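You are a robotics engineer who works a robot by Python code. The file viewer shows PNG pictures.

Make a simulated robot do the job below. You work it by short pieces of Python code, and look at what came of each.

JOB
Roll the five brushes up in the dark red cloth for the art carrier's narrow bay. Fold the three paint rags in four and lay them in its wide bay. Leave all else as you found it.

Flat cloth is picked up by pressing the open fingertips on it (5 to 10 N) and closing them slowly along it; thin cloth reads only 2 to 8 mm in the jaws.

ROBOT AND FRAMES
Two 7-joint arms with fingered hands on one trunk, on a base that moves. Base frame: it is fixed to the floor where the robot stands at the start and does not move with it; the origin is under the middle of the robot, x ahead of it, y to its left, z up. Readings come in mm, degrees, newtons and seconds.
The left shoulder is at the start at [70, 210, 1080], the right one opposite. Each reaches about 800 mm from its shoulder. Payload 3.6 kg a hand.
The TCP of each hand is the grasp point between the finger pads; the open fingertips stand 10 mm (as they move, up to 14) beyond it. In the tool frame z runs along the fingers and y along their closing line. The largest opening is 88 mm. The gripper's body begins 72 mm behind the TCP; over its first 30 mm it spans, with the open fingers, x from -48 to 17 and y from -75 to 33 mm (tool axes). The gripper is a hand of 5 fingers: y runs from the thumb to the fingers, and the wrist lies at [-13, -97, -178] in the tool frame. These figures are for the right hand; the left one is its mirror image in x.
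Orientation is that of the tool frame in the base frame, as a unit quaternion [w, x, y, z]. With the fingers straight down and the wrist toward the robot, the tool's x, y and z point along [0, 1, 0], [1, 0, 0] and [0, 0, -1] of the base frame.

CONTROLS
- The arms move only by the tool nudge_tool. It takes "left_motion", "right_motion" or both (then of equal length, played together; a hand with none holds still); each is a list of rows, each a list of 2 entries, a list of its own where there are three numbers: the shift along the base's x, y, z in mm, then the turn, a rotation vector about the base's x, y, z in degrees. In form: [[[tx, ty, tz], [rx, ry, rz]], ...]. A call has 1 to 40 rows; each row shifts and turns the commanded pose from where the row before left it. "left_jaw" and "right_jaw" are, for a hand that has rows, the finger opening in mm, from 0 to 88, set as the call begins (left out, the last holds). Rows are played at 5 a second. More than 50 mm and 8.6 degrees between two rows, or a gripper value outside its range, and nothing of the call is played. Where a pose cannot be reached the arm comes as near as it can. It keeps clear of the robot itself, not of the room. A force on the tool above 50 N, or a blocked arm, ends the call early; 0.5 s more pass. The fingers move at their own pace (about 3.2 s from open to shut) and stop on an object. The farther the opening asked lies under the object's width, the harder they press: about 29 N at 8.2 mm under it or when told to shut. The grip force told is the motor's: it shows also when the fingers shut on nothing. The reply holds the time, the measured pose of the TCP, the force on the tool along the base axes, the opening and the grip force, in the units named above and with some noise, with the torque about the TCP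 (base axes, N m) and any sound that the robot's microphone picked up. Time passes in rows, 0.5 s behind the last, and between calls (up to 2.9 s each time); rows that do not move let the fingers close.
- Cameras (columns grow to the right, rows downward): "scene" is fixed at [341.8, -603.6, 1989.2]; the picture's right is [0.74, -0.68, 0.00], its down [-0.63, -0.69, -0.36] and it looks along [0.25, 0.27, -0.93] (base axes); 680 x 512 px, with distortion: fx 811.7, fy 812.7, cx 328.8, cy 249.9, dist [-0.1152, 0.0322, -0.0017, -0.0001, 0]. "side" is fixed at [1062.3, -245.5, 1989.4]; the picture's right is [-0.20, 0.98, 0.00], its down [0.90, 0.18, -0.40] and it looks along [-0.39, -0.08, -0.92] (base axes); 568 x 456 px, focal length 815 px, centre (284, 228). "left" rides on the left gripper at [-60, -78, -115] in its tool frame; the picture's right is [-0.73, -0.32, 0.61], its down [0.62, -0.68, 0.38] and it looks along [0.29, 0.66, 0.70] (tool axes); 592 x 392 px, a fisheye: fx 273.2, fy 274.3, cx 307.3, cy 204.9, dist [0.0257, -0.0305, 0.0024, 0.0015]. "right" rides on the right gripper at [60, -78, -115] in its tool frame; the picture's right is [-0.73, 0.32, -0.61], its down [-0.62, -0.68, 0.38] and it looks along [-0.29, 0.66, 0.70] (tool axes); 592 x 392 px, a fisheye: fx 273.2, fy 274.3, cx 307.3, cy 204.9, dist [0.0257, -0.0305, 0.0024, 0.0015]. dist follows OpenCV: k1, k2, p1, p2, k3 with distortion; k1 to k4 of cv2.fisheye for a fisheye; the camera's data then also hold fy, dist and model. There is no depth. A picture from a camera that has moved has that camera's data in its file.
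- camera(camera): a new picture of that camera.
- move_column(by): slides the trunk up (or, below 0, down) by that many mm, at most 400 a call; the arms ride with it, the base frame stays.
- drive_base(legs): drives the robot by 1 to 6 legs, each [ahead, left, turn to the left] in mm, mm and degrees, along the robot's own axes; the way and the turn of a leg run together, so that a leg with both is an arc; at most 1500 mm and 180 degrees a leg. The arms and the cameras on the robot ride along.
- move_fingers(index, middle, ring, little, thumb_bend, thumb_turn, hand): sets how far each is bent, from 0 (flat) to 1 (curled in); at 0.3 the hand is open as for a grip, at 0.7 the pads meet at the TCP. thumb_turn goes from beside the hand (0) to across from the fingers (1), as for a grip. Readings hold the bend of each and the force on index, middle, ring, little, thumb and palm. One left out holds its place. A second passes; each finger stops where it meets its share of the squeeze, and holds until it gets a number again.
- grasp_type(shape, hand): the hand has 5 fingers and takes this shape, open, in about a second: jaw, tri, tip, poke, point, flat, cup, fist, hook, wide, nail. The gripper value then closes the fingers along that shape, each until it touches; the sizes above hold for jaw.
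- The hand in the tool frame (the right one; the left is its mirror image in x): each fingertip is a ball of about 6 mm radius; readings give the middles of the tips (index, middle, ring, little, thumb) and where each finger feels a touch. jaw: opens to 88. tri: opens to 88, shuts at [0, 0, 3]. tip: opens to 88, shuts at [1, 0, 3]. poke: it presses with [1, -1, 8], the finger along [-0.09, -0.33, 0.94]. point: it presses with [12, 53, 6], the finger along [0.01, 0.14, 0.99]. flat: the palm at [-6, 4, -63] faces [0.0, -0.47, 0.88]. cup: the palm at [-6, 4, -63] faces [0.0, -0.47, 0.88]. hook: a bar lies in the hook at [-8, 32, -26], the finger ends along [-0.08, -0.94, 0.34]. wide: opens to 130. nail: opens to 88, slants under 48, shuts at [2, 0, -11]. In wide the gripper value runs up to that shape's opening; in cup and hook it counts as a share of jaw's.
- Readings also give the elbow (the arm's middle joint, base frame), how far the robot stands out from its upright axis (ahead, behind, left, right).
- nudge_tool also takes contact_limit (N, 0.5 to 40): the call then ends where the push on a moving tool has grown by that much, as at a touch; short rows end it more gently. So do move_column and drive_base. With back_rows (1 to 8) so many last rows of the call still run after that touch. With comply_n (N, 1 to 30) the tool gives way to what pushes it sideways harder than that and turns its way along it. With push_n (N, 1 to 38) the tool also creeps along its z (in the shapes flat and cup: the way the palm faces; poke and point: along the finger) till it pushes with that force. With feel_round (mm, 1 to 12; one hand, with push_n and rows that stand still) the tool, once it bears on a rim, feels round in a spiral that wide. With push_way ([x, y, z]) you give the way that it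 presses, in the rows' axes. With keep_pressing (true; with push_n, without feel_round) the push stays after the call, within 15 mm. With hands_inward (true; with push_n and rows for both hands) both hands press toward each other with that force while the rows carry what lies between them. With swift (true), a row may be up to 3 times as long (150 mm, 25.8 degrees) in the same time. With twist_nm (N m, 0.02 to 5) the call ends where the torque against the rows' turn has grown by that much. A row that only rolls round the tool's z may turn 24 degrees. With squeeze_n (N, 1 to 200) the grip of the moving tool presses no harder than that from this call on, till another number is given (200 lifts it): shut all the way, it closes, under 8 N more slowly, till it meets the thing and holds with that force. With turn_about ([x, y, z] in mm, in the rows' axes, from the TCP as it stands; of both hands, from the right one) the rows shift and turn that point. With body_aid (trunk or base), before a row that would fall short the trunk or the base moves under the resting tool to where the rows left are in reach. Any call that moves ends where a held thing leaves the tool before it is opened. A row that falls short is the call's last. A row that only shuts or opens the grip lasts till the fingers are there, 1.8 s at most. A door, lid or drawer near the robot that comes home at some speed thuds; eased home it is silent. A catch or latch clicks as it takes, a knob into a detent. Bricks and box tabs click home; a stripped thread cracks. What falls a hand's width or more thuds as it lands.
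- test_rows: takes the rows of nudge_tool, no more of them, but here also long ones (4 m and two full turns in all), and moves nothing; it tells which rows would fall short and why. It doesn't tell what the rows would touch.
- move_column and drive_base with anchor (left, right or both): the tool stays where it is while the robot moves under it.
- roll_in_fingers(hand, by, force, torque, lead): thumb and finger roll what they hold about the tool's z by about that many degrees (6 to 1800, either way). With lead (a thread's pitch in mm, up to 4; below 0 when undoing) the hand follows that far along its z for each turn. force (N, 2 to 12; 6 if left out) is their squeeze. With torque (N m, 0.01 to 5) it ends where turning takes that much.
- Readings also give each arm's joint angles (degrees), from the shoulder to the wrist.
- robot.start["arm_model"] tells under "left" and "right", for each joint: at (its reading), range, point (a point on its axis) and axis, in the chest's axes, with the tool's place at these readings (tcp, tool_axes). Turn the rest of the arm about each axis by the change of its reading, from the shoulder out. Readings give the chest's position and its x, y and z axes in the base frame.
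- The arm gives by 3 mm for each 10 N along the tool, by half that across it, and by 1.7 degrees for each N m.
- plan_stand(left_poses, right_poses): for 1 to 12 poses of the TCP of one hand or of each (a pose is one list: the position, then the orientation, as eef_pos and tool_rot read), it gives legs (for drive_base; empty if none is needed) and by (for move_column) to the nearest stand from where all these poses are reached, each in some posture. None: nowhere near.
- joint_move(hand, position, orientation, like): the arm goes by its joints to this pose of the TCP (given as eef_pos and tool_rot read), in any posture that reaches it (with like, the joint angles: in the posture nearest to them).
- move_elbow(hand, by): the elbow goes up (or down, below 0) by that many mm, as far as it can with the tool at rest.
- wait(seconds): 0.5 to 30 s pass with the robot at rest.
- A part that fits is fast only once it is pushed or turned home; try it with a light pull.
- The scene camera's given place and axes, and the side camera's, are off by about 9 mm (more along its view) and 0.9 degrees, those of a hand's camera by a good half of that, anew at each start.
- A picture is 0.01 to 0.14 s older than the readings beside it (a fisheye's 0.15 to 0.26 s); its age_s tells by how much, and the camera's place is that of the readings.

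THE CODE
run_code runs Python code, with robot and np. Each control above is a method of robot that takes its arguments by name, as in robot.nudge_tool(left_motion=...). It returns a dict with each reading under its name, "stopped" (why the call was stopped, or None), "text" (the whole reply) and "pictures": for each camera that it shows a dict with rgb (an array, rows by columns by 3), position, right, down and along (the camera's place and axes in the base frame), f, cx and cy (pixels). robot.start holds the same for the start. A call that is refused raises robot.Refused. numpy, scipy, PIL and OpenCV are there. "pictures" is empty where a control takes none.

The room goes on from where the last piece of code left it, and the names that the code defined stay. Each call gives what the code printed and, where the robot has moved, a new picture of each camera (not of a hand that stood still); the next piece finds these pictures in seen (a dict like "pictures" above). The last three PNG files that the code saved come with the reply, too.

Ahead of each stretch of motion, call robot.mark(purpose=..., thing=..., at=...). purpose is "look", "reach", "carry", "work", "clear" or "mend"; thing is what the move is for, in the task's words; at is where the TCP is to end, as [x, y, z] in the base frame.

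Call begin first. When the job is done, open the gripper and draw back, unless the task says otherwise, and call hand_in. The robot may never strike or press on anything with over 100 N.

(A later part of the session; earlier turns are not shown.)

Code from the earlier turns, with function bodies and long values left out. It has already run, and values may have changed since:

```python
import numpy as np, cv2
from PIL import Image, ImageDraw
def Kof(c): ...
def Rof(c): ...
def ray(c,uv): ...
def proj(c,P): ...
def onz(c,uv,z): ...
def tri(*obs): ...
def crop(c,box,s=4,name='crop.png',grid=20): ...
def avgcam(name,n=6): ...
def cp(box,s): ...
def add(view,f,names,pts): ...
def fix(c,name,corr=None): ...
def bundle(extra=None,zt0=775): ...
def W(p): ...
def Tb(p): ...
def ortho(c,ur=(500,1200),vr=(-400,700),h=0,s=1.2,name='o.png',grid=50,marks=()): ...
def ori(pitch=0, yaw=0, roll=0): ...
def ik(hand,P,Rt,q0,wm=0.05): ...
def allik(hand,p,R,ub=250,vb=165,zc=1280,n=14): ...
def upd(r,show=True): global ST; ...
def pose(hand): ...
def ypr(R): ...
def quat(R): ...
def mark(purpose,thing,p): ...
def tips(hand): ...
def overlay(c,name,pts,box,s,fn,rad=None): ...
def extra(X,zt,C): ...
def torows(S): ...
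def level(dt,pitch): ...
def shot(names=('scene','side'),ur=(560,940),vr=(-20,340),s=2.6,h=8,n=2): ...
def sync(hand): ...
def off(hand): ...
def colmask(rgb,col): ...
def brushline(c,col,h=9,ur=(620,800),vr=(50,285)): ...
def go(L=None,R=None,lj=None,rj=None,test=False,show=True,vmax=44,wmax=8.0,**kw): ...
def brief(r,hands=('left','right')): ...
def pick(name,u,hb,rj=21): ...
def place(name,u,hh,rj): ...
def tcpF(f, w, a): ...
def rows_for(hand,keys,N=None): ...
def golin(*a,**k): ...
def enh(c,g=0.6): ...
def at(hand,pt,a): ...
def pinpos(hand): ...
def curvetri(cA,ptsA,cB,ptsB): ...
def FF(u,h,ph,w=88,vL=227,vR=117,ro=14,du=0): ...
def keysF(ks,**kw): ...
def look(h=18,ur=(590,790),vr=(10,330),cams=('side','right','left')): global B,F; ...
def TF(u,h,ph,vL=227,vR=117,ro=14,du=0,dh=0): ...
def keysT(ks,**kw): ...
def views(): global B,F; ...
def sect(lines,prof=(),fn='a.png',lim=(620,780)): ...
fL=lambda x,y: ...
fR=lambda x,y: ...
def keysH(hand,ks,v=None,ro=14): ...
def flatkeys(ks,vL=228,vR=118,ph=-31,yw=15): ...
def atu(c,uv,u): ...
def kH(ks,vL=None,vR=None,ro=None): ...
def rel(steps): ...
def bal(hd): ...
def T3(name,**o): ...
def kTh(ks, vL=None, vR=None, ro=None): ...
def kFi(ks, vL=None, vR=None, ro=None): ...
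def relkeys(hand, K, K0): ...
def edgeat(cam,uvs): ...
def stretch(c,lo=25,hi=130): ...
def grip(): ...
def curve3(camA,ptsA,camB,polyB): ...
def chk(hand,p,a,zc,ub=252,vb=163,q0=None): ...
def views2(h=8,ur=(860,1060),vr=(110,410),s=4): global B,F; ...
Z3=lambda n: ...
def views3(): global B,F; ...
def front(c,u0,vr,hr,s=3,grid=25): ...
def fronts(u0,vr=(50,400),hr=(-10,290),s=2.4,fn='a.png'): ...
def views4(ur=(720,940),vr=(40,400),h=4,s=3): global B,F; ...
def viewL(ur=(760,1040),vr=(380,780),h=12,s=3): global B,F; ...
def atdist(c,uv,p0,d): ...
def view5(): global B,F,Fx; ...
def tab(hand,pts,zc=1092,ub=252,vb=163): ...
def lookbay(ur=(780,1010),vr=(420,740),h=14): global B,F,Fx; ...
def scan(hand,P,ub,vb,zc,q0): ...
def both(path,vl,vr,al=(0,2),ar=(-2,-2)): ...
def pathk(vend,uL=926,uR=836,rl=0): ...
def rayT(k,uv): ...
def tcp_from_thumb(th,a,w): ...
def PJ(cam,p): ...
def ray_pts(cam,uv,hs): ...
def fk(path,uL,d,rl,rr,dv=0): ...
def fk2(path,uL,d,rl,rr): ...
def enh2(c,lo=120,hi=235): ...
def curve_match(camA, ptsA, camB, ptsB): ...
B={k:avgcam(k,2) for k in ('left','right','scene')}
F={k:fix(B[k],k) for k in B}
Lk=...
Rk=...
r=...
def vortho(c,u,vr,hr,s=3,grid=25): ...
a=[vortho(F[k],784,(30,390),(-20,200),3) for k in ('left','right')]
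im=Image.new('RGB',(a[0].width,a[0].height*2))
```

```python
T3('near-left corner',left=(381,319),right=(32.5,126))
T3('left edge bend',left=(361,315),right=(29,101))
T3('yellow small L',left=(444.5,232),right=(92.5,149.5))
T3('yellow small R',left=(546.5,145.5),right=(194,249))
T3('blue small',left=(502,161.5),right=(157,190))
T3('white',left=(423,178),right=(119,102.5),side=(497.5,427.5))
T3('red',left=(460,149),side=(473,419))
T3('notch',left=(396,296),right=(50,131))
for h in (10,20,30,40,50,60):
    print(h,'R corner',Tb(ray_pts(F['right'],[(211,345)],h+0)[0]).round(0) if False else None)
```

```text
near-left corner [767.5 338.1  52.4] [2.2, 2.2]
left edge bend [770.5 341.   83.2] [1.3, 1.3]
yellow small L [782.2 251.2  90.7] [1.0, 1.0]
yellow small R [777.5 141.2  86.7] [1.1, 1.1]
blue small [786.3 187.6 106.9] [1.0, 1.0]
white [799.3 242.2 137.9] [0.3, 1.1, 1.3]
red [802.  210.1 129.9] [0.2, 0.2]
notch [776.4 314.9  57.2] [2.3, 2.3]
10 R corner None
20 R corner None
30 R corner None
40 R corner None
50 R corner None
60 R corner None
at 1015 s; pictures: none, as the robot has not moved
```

```python
print('far flank lower edge side cam'); 
for uv in [(481,431),(497,437),(512,455)]:
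    print(uv, ray_pts('side',uv,[5,20,40,60,100]).tolist())
print('R corner', ray_pts('right',(211,345),[10,20,30,40,50,60,70]).tolist())
print('R bright', ray_pts('right',(229.5,328.5),[10,20,30,40,50,60,70]).tolist())
print('R fold top', end=' '); T3('',left=(567.5,152.5),right=(201,285))
# lower edge near flank
curve_match('left',[(400,294),(420,284),(445,272),(462,261),(470,252),(490,240),(520,218),(550,189),(575,177)],'right',[(50,131),(56,145),(64,158),(79,175),(87,190),(101,200),(130,235),(168,270),(180,288),(200,320),(211,345)]);
for p in [(815,340,5),(800,345,10),(790,345,10),(790,70,20),(810,70,20)]:
    print(p,PJ('scene',p),PJ('side',p),PJ('left',p),PJ('right',p))
```

```text
far flank lower edge side cam
(481, 431) [[779.0, 242.0, 5.0], [783.0, 240.0, 20.0], [788.0, 237.0, 40.0], [793.0, 235.0, 60.0], [804.0, 229.0, 100.0]]
(497, 437) [[776.0, 265.0, 5.0], [780.0, 263.0, 20.0], [786.0, 260.0, 40.0], [791.0, 257.0, 60.0], [801.0, 251.0, 100.0]]
(512, 455) [[790.0, 293.0, 5.0], [794.0, 291.0, 20.0], [799.0, 287.0, 40.0], [804.0, 284.0, 60.0], [813.0, 276.0, 100.0]]
R corner [[733.0, 70.0, 10.0], [732.0, 73.0, 20.0], [731.0, 77.0, 30.0], [730.0, 80.0, 40.0], [729.0, 83.0, 50.0], [728.0, 86.0, 60.0], [727.0, 89.0, 70.0]]
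R bright [[758.0, 61.0, 10.0], [756.0, 64.0, 20.0], [754.0, 68.0, 30.0], [752.0, 71.0, 40.0], [750.0, 75.0, 50.0], [748.0, 78.0, 60.0], [746.0, 82.0, 70.0]]
R fold top  [765.3 118.4  64.1] [0.2, 0.2]
(400, 294) [788. 322.   9.] 0.9
(420, 284) [779. 296.  28.] 2.0
(445, 272) [779. 271.   7.] 4.6
(462, 261) [770. 252.  35.] 3.9
(470, 252) [766. 243.  58.] 1.4
(490, 240) [754. 230.  94.] 4.1
(520, 218) [765. 185.  32.] 5.9
(550, 189) [769. 130.   5.] 0.0
(575, 177) [754. 107.  21.] 0.0
(815, 340, 5) [288.1  51.7] [536.8 487.5] [376. 283.] [ 66.8 127.2]
(800, 345, 10) [279.1  51. ] [545.  478.9] [376.6 296.2] [ 54.8 129.8]
(790, 345, 10) [274.  53.] [547.6 472.3] [380.8 304. ] [ 48.4 135.3]
(790, 70, 20) [342.2 174.9] [369.4 379.6] [567.6 133.5] [239.  297.5]
(810, 70, 20) [353.2 170.2] [363.5 391.8] [554.4 122.8] [247.2 281.7]
at 1015 s; pictures: none, as the robot has not moved
```

```python
def lay1(u0):
    P=[(2,0,160,0),(3.2,8,148,1),(5,34,131,3),(7,62,115,6),(9,88,96,9),(11,108,78,11),(13,126,58,13),(15.5,141,39,15)]
    return both([(n,u0+du,h,p) for n,du,h,p in P],323,95,(0,2),(0,-2))
for u0 in (786,770):
    Lk,Rk=lay1(u0)
    r=go(L=Lk,R=Rk,test=True)
    uc=u0+141+20
    Lk2=Lk+[(18,(uc+5,323,92),(10,0,0)),(22,(uc-10,300,85),(0,-36,0)),(26,(uc-15,250,62),(0,-74,0)),(29,(uc-18,215,15),(-1.6,-90,0))]
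    Rk2=Rk+[(18,(uc+5,95,92),(10,0,0)),(22,(uc-75,125,100),(0,36,0)),(26,(uc-115,170,100),(0,74,0)),(29,(uc-120,205,90),(0,90,0))]
    r=go(L=Lk2,R=Rk2,test=True)
```

```text
16 every row is in reach
left fingertips at the last pose, as now bent (base frame): [[982.0, 26.0, 829.0], [986.0, 41.0, 830.0], [987.0, 55.0, 835.0], [995.0, 66.0, 846.0], [973.0, 34.0, 835.0]]
right fingertips at the last pose, as now bent (base frame): [[919.0, -180.0, 829.0], [910.0, -194.0, 832.0], [905.0, -206.0, 836.0], [906.0, -220.0, 846.0], [910.0, -183.0, 835.0]]
Traceback (most recent call last):
  File "code428", line 10, in <module>
    r=go(L=Lk2,R=Rk2,test=True)
  File "code27", line 21, in go
    r=robot.test_rows(**a); print(N,r['text']); return r
Refused: the rows must be a list of 1 to 40 entries
at 1015 s; pictures: scene, side
```

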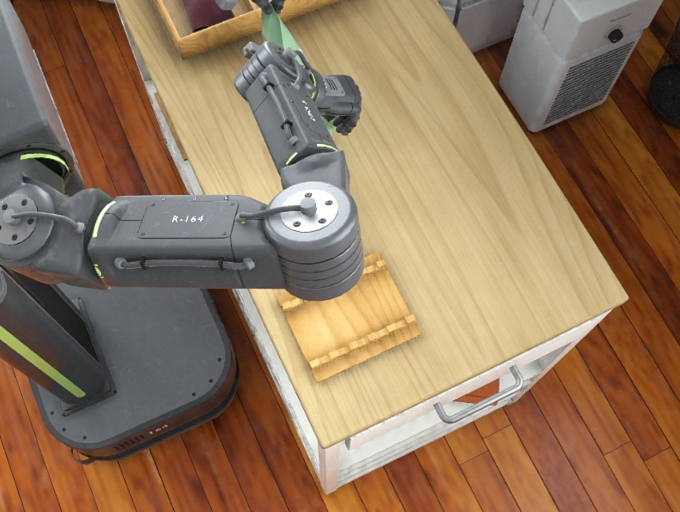

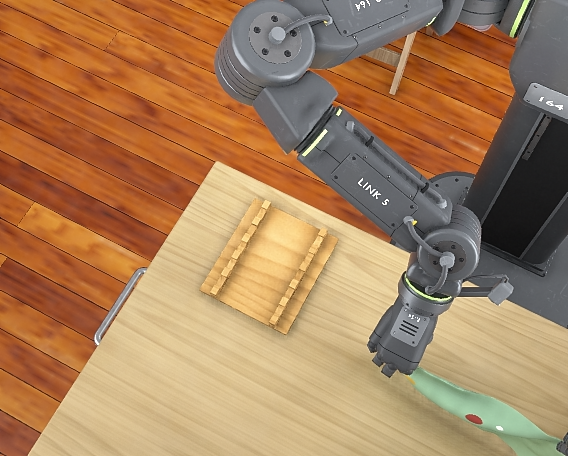

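```python
for uc in (947,930):
    Lk2=[(4,(uc-20,323,39),(15,0,0)),(6,(uc-5,323,92),(10,0,0)),(11,(uc-10,300,85),(0,-36,0)),(16,(uc-15,250,62),(0,-74,0)),(19,(uc-18,210,15),(-1.6,-90,0))]
    Rk2=[(4,(uc-20,95,39),(15,0,0)),(6,(uc-5,95,92),(10,0,0)),(11,(uc-75,125,100),(0,36,0)),(16,(uc-100,170,100),(0,74,0)),(19,(uc-96,208,15),(0,90,0))]
    r=go(L=Lk2,R=Rk2,test=True)
```

```text
30 left hand would fall short: row 29, 30 (row 29: the arm is stretched; short by 13.0 mm and 3.0 degrees; the last pose is in reach with the trunk moved by -50.0 mm; with body_aid the robot looks for a place from which the rows are in reach)
left fingertips at the last pose, as now bent (base frame): [[943.0, -78.0, 807.0], [957.0, -82.0, 807.0], [972.0, -82.0, 810.0], [984.0, -86.0, 821.0], [951.0, -68.0, 809.0]]
right fingertips at the last pose, as now bent (base frame): [[870.0, -48.0, 807.0], [884.0, -57.0, 808.0], [896.0, -63.0, 811.0], [909.0, -65.0, 821.0], [872.0, -58.0, 810.0]]
28 every row is in reach
left fingertips at the last pose, as now bent (base frame): [[926.0, -73.0, 807.0], [941.0, -77.0, 807.0], [955.0, -77.0, 810.0], [968.0, -81.0, 821.0], [935.0, -63.0, 808.0]]
right fingertips at the last pose, as now bent (base frame): [[854.0, -43.0, 807.0], [867.0, -52.0, 808.0], [879.0, -58.0, 811.0], [892.0, -60.0, 821.0], [856.0, -53.0, 810.0]]
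at 1015 s; pictures: scene, side
```

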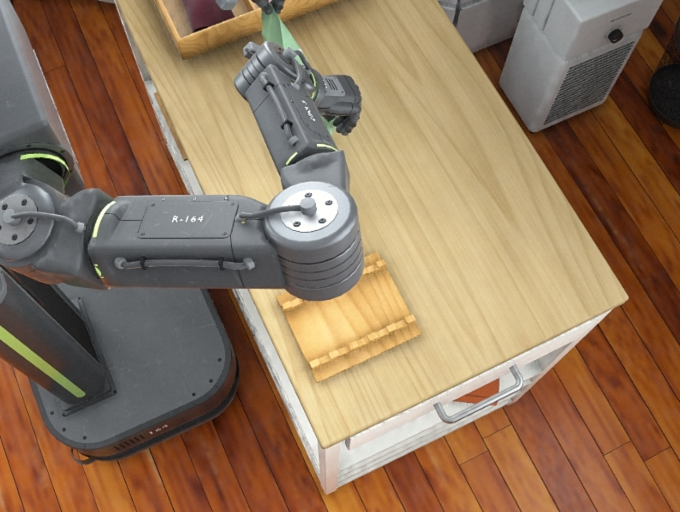

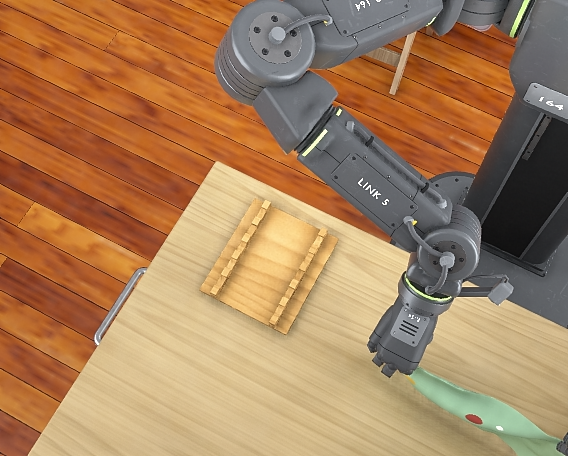

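```python
mark('work','green paint rag',(755,323,164))
Lk=[(2,(774,321.5,166),(0,0,1)),(4.5,(755,323,164),(0,0,2))]
Rk=[(2,(774,97,165),(0,0,-1)),(4.5,(755,95,164),(0,0,-2))]
r=go(L=Lk,R=Rk,test=True)
if 'every row' in r['text']:
    r=go(L=Lk,R=Rk,lj=0,rj=0)
    views3()
    crop(B['side'],(360,320,568,456),6,'b.png',10)
```

```text
4 every row is in reach
left fingertips at the last pose, as now bent (base frame): [[819.0, 77.0, 955.0], [823.0, 92.0, 956.0], [823.0, 106.0, 959.0], [828.0, 118.0, 971.0], [809.0, 85.0, 957.0]]
right fingertips at the last pose, as now bent (base frame): [[756.0, -130.0, 956.0], [746.0, -143.0, 957.0], [740.0, -155.0, 961.0], [739.0, -168.0, 971.0], [746.0, -132.0, 959.0]]
t 1016.1 stopped None
 L p [755.3 323.3 163.4] pyr [ 0.2 -0.3  1.9] F [ 1.2  0.5 -0.2] w 0.0 g 29.1 ff [0.0, 0.0, 0.0, 0.0, 0.1, 0.0] q [99, 47, -111, 131, 47, -75, 93] touch None
 R p [755.5  95.1 163.9] pyr [ 0.   0.1 -2.1] F [ 1.  -0.7 -0.5] w 0.0 g 29.1 ff [0.0, 0.1, 0.2, 0.1, 0.0, 0.0] q [108, 35, -120, 128, 50, -72, 104] touch None
at 1017 s; pictures: scene, right, left, side, c.png, a.png, b.png
```

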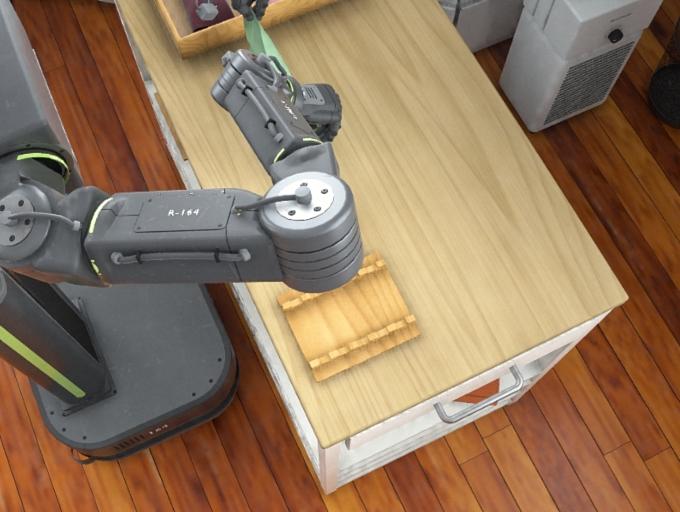

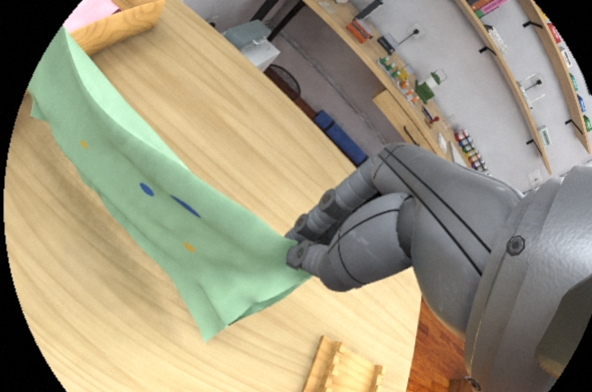

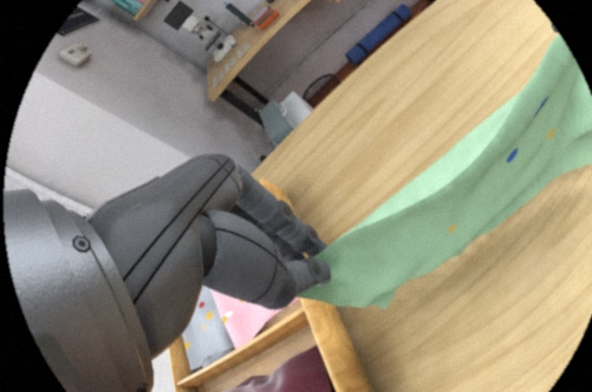

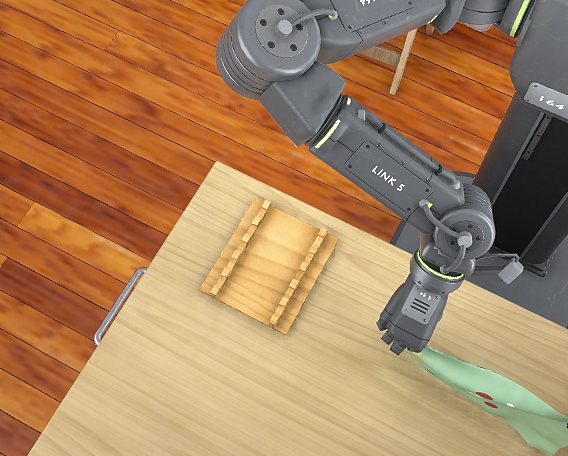

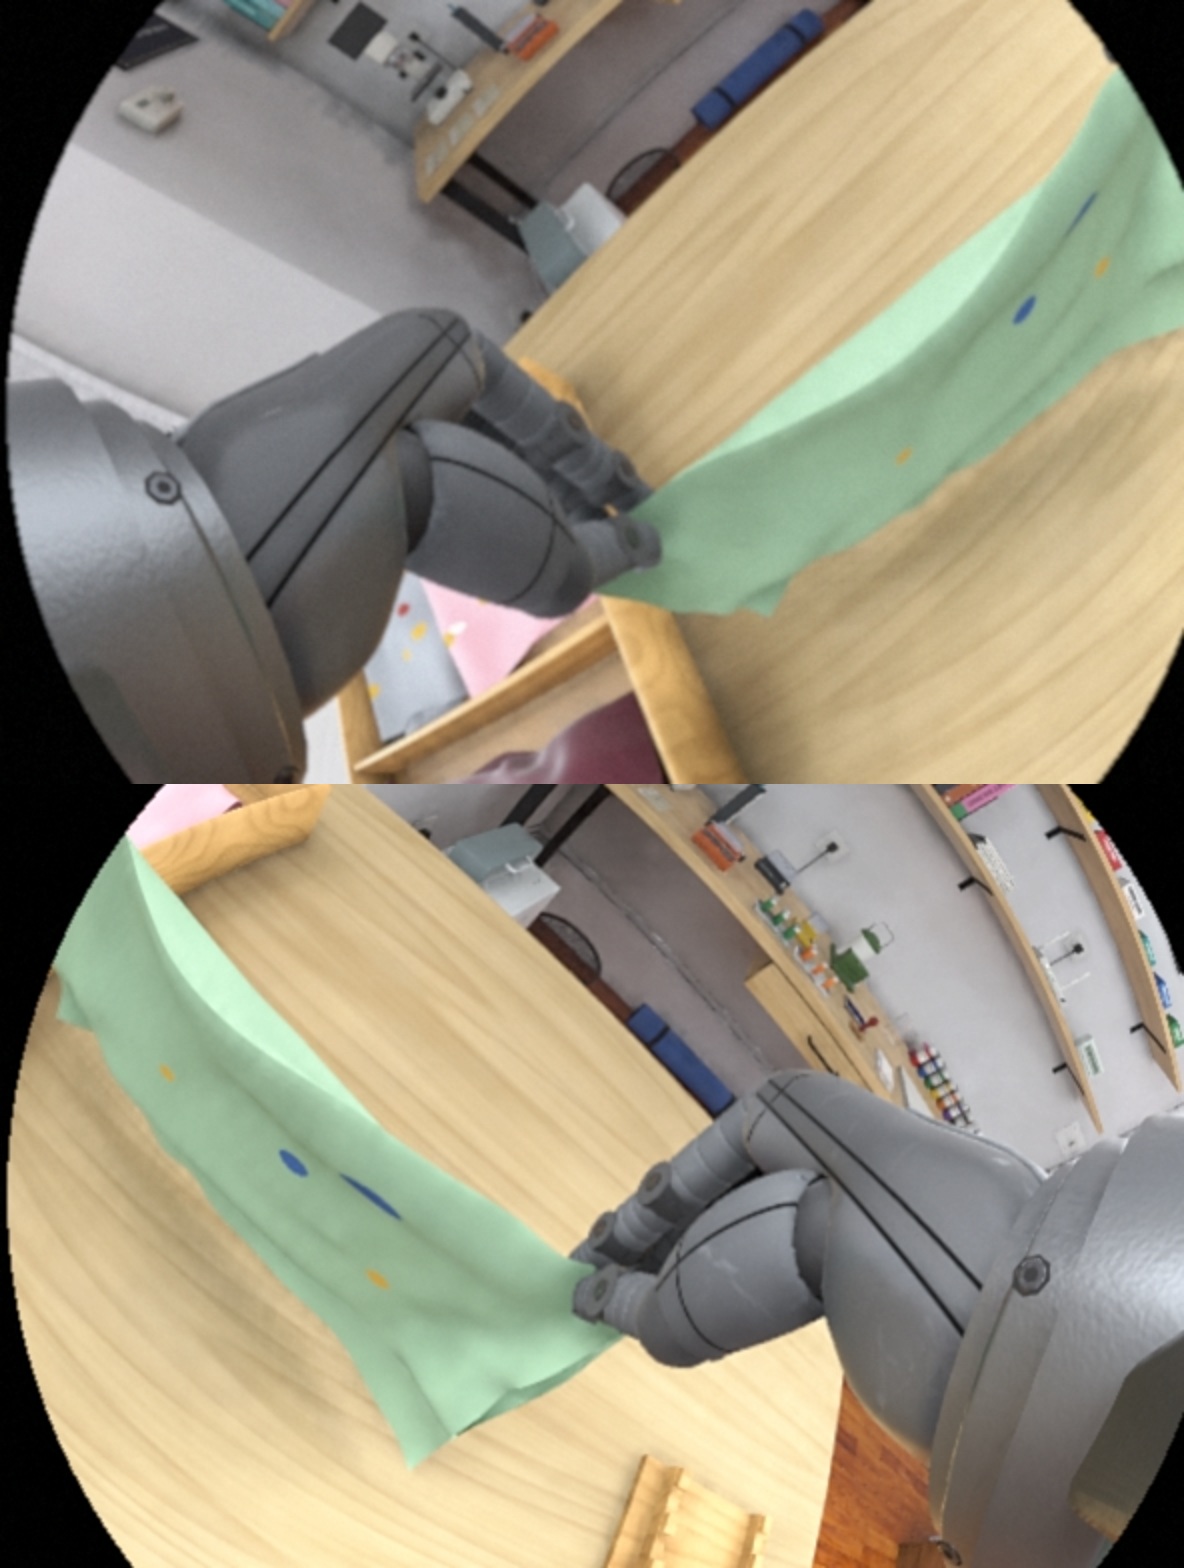

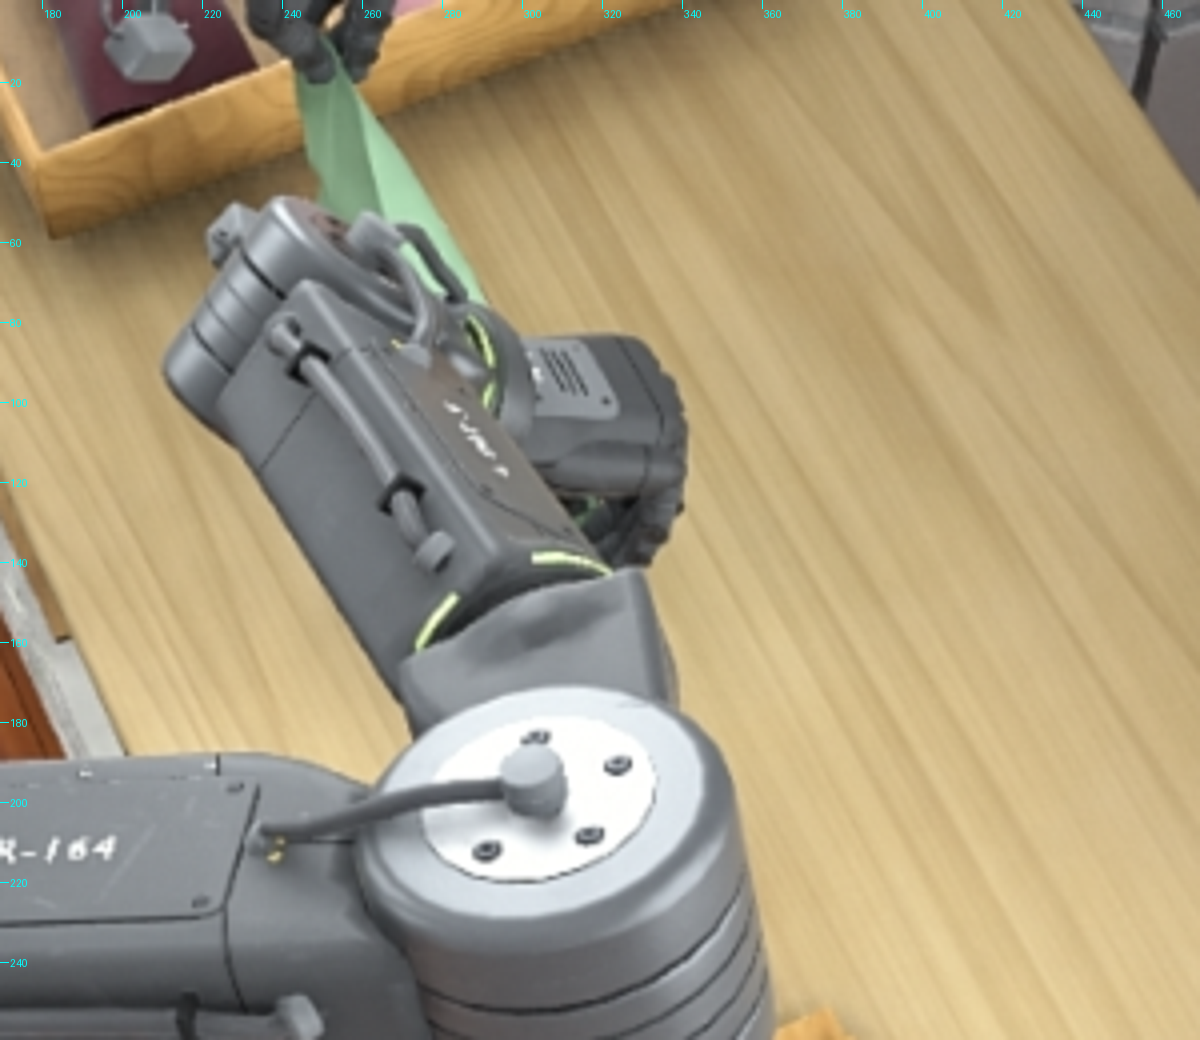

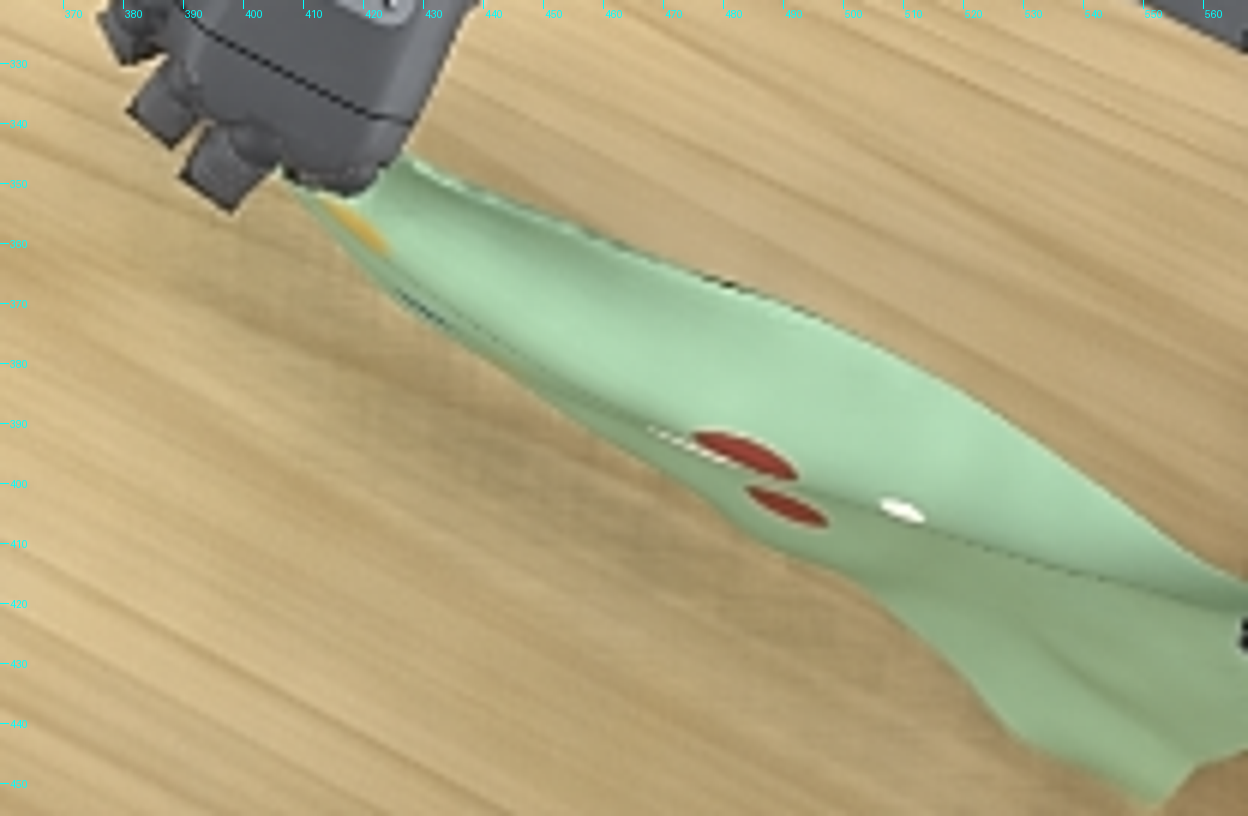

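```python
Fx=F
for uv in [(552,454),(528,442),(505,419),(486,410),(465,396),(425,372)]:
    print(uv, ray_pts('side',uv,[10,20,30,40,50,60]).tolist())
print('red2', ray_pts('side',(490.5,404),[40,50,60,70]).tolist())
print('red', ray_pts('side',(483.5,395),[120,130,140]).tolist())
T3('yL',left=(452,228),right=(84,144.5)); T3('yR',left=(551,133),right=(189,247.5)); T3('blue s',left=(512.5,155),right=(146.5,189.5)); T3('cornerL',left=(386,308),right=(29,118))
```

```text
(552, 454) [[764.0, 342.0, 10.0], [766.0, 340.0, 20.0], [769.0, 337.0, 30.0], [772.0, 335.0, 40.0], [775.0, 333.0, 50.0], [777.0, 331.0, 60.0]]
(528, 442) [[764.0, 306.0, 10.0], [767.0, 304.0, 20.0], [769.0, 302.0, 30.0], [772.0, 300.0, 40.0], [775.0, 298.0, 50.0], [777.0, 297.0, 60.0]]
(505, 419) [[749.0, 265.0, 10.0], [752.0, 264.0, 20.0], [755.0, 262.0, 30.0], [757.0, 261.0, 40.0], [760.0, 259.0, 50.0], [763.0, 258.0, 60.0]]
(486, 410) [[750.0, 237.0, 10.0], [752.0, 235.0, 20.0], [755.0, 234.0, 30.0], [758.0, 233.0, 40.0], [761.0, 231.0, 50.0], [764.0, 230.0, 60.0]]
(465, 396) [[745.0, 202.0, 10.0], [748.0, 201.0, 20.0], [751.0, 200.0, 30.0], [754.0, 199.0, 40.0], [757.0, 198.0, 50.0], [759.0, 197.0, 60.0]]
(425, 372) [[740.0, 137.0, 10.0], [743.0, 136.0, 20.0], [746.0, 136.0, 30.0], [748.0, 136.0, 40.0], [751.0, 135.0, 50.0], [754.0, 135.0, 60.0]]
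red2 [[747.0, 235.0, 40.0], [750.0, 234.0, 50.0], [753.0, 232.0, 60.0], [756.0, 231.0, 70.0]]
red [[764.0, 212.0, 120.0], [767.0, 211.0, 130.0], [770.0, 209.0, 140.0]]
yL [747.2 251.   88.8] [0.1, 0.1]
yR [746.4 138.4  84. ] [0.3, 0.3]
blue s [748.5 186.8 107.7] [0.1, 0.1]
cornerL [738.7 336.6  49.2] [1.2, 1.2]
at 1017 s; pictures: none, as the robot has not moved
```

```python
mark('work','green paint rag',(862,323,80))
P=[(1.3,761,153,0),(3.4,787,136,2.5),(5.6,815,120,5.5),(7.8,841,100,8.5),(10,862,80,11)]
Lk,Rk=both(P,323,95,(0,2),(0,-2))
Rk=[(n,(p[0],p[1],p[2]-3),a) for n,p,a in Rk]
r=go(L=Lk,R=Rk,test=True)
if 'every row' in r['text']:
    r=go(L=Lk,R=Rk,lj=0,rj=0)
    views4((700,940),(20,400),4,2.8)
```

```text
10 every row is in reach
left fingertips at the last pose, as now bent (base frame): [[920.0, 46.0, 871.0], [924.0, 60.0, 871.0], [925.0, 74.0, 876.0], [932.0, 85.0, 887.0], [911.0, 54.0, 875.0]]
right fingertips at the last pose, as now bent (base frame): [[857.0, -161.0, 868.0], [848.0, -175.0, 871.0], [843.0, -187.0, 875.0], [843.0, -200.0, 884.0], [848.0, -163.0, 873.0]]
t 1020.0 stopped None
 L p [862.1 323.   79.6] pyr [11.  -0.2  2.1] F [ 0.4 -0.5  0.8] w 0.0 g 28.8 ff [0.0, 0.0, 0.0, 0.0, 0.0, 0.0] q [91, 34, -114, 94, 62, -58, 72] touch None
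 R p [862.2  95.5  77.3] pyr [10.9 -0.1 -2.1] F [ 0.6 -0.5 -0.2] w 0.0 g 28.7 ff [0.0, 0.0, 0.0, 0.1, 0.0, 0.0] q [96, 25, -121, 91, 66, -54, 79] touch None
at 1020 s; pictures: scene, right, left, side, c.png, b.png, a.png
```

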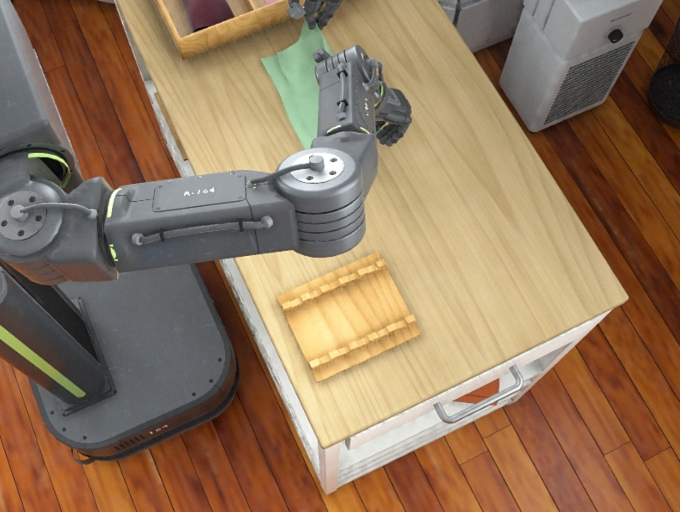

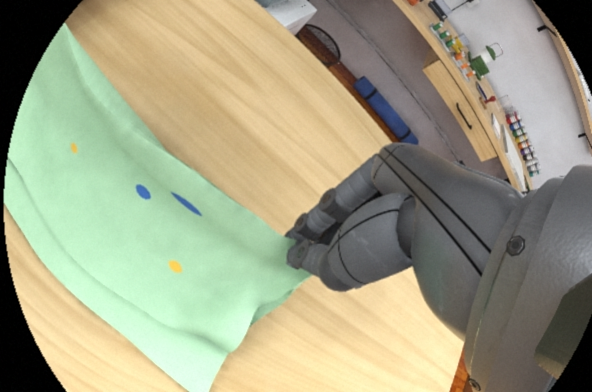

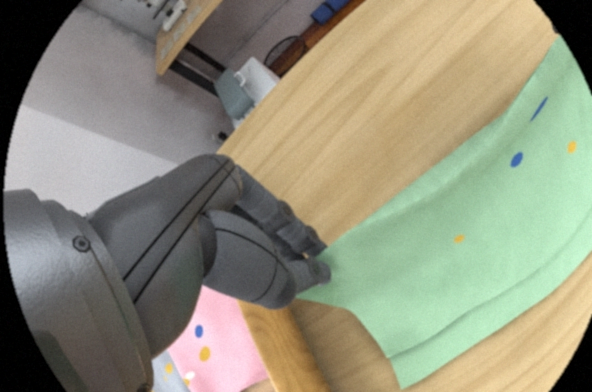

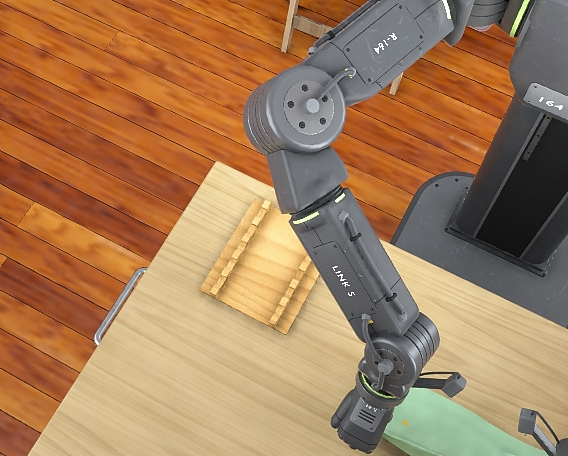

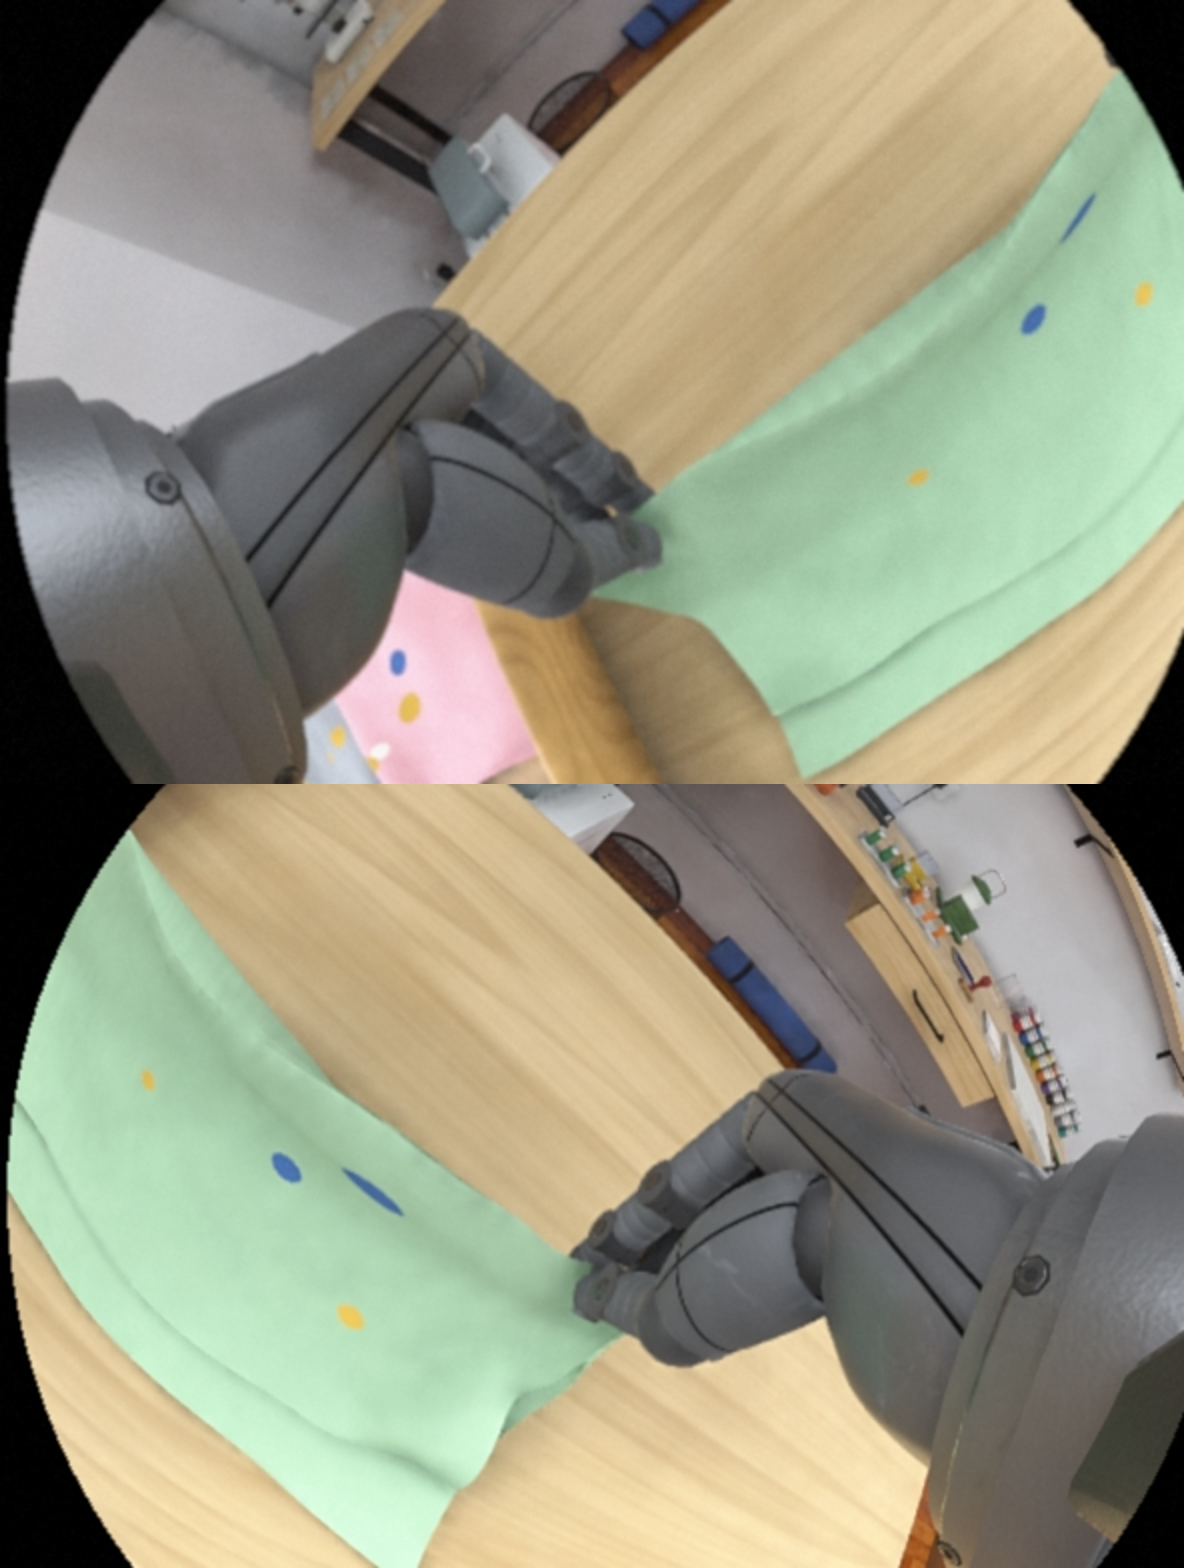

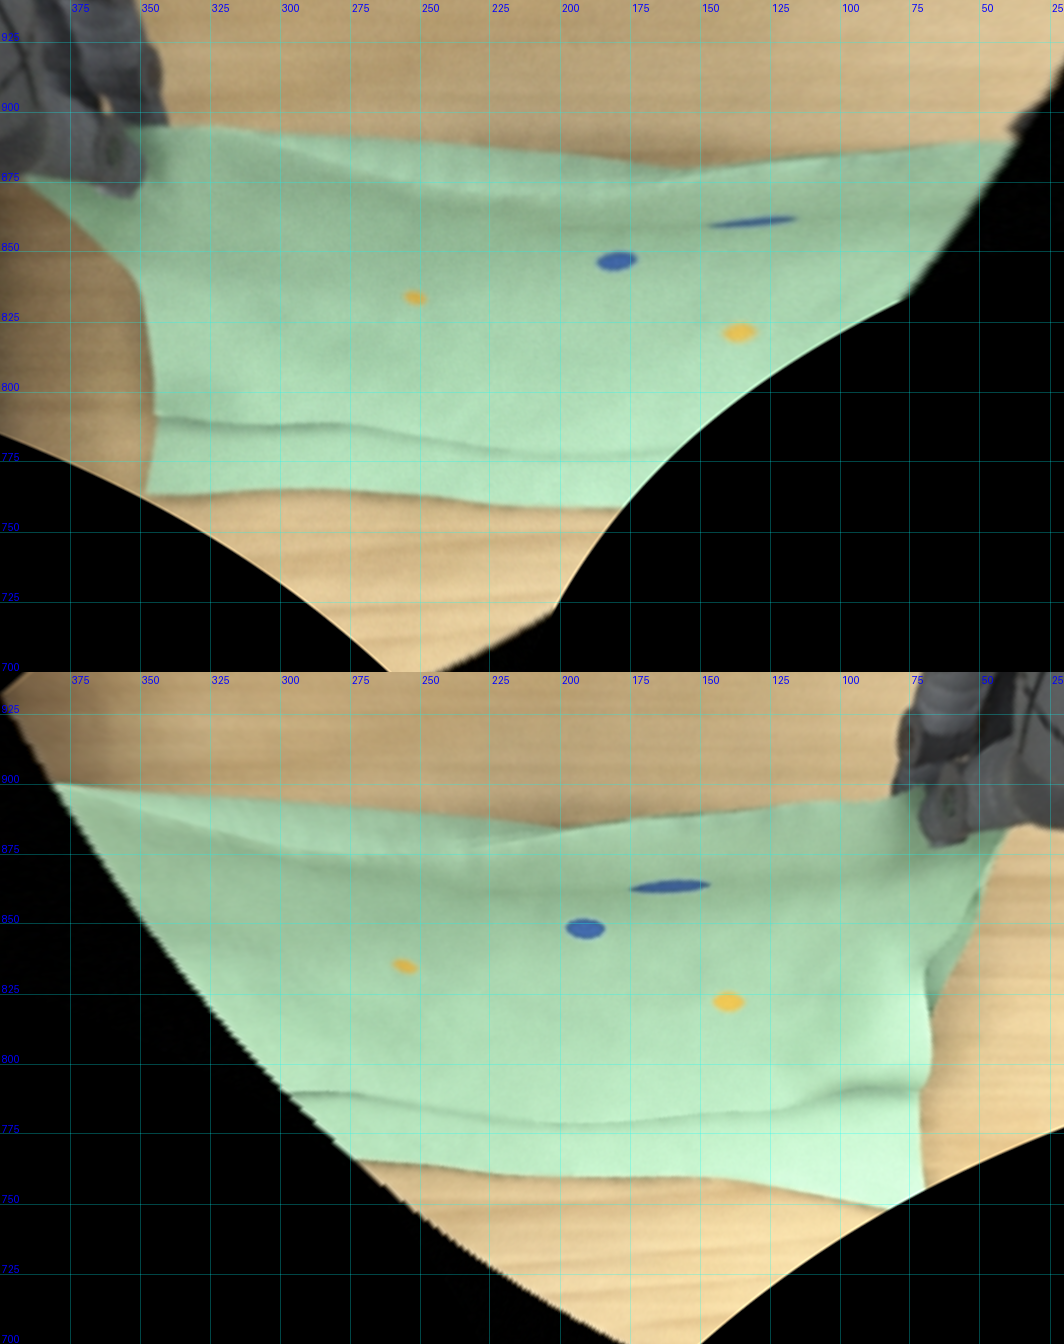

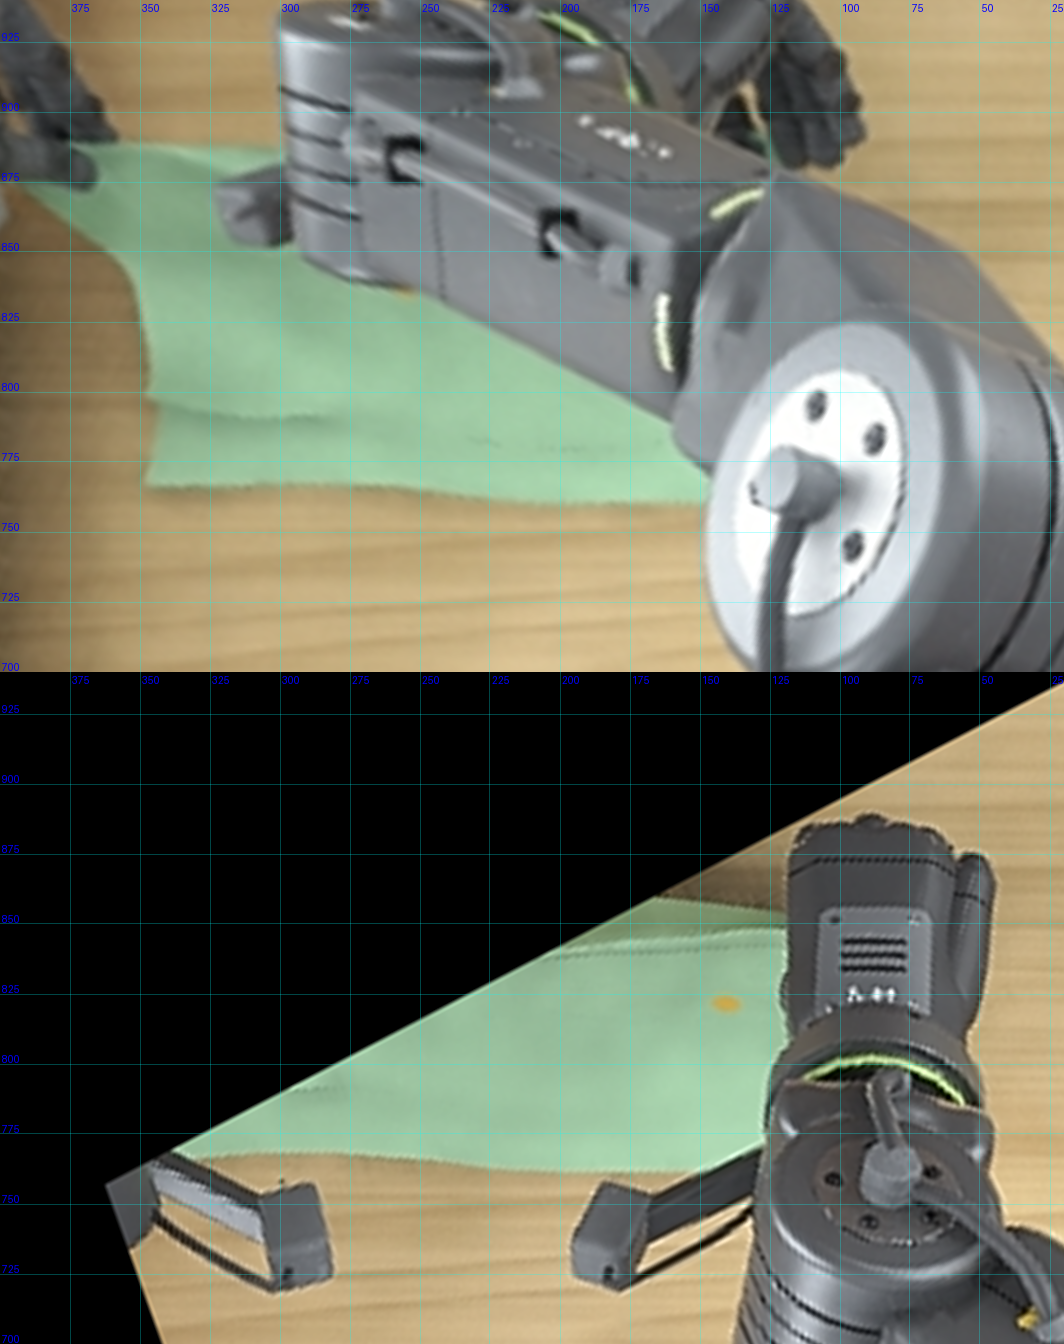

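```python
mark('mend','green paint rag',(783,323,131))
P=[(2,838,97,8),(4.2,808,117,5),(6.5,784,131,3)]
Lk,Rk=both(P,323,95,(0,2),(0,-2))
Rk=[(n,(p[0]-n*0.8,p[1],p[2]-1),a) for n,p,a in Rk]
r=go(L=Lk,R=Rk,test=True)
if 'every row' in r['text']:
    r=go(L=Lk,R=Rk,lj=0,rj=0)
    views4((700,860),(20,400),4,2.8)
```

```text
6 every row is in reach
left fingertips at the last pose, as now bent (base frame): [[846.0, 69.0, 922.0], [850.0, 83.0, 923.0], [851.0, 98.0, 927.0], [856.0, 109.0, 938.0], [837.0, 77.0, 925.0]]
right fingertips at the last pose, as now bent (base frame): [[778.0, -137.0, 922.0], [769.0, -150.0, 924.0], [763.0, -162.0, 927.0], [762.0, -175.0, 938.0], [769.0, -139.0, 926.0]]
t 1021.8 stopped None
 L p [784.7 322.9 130.4] pyr [ 3.3 -0.1  2. ] F [ 1.2 -0.1 -0.1] w 0.0 g 29.1 ff [0.0, 0.0, 0.1, 0.0, 0.0, 0.0] q [98, 44, -115, 121, 48, -69, 90] touch None
 R p [779.4  95.  130.4] pyr [ 3.3 -0.1 -2.1] F [ 1.3 -0.3 -0.4] w 0.0 g 28.9 ff [0.0, 0.0, 0.0, 0.1, 0.0, 0.0] q [104, 33, -122, 120, 52, -67, 100] touch None
at 1023 s; pictures: scene, right, left, side, c.png, b.png, a.png
```

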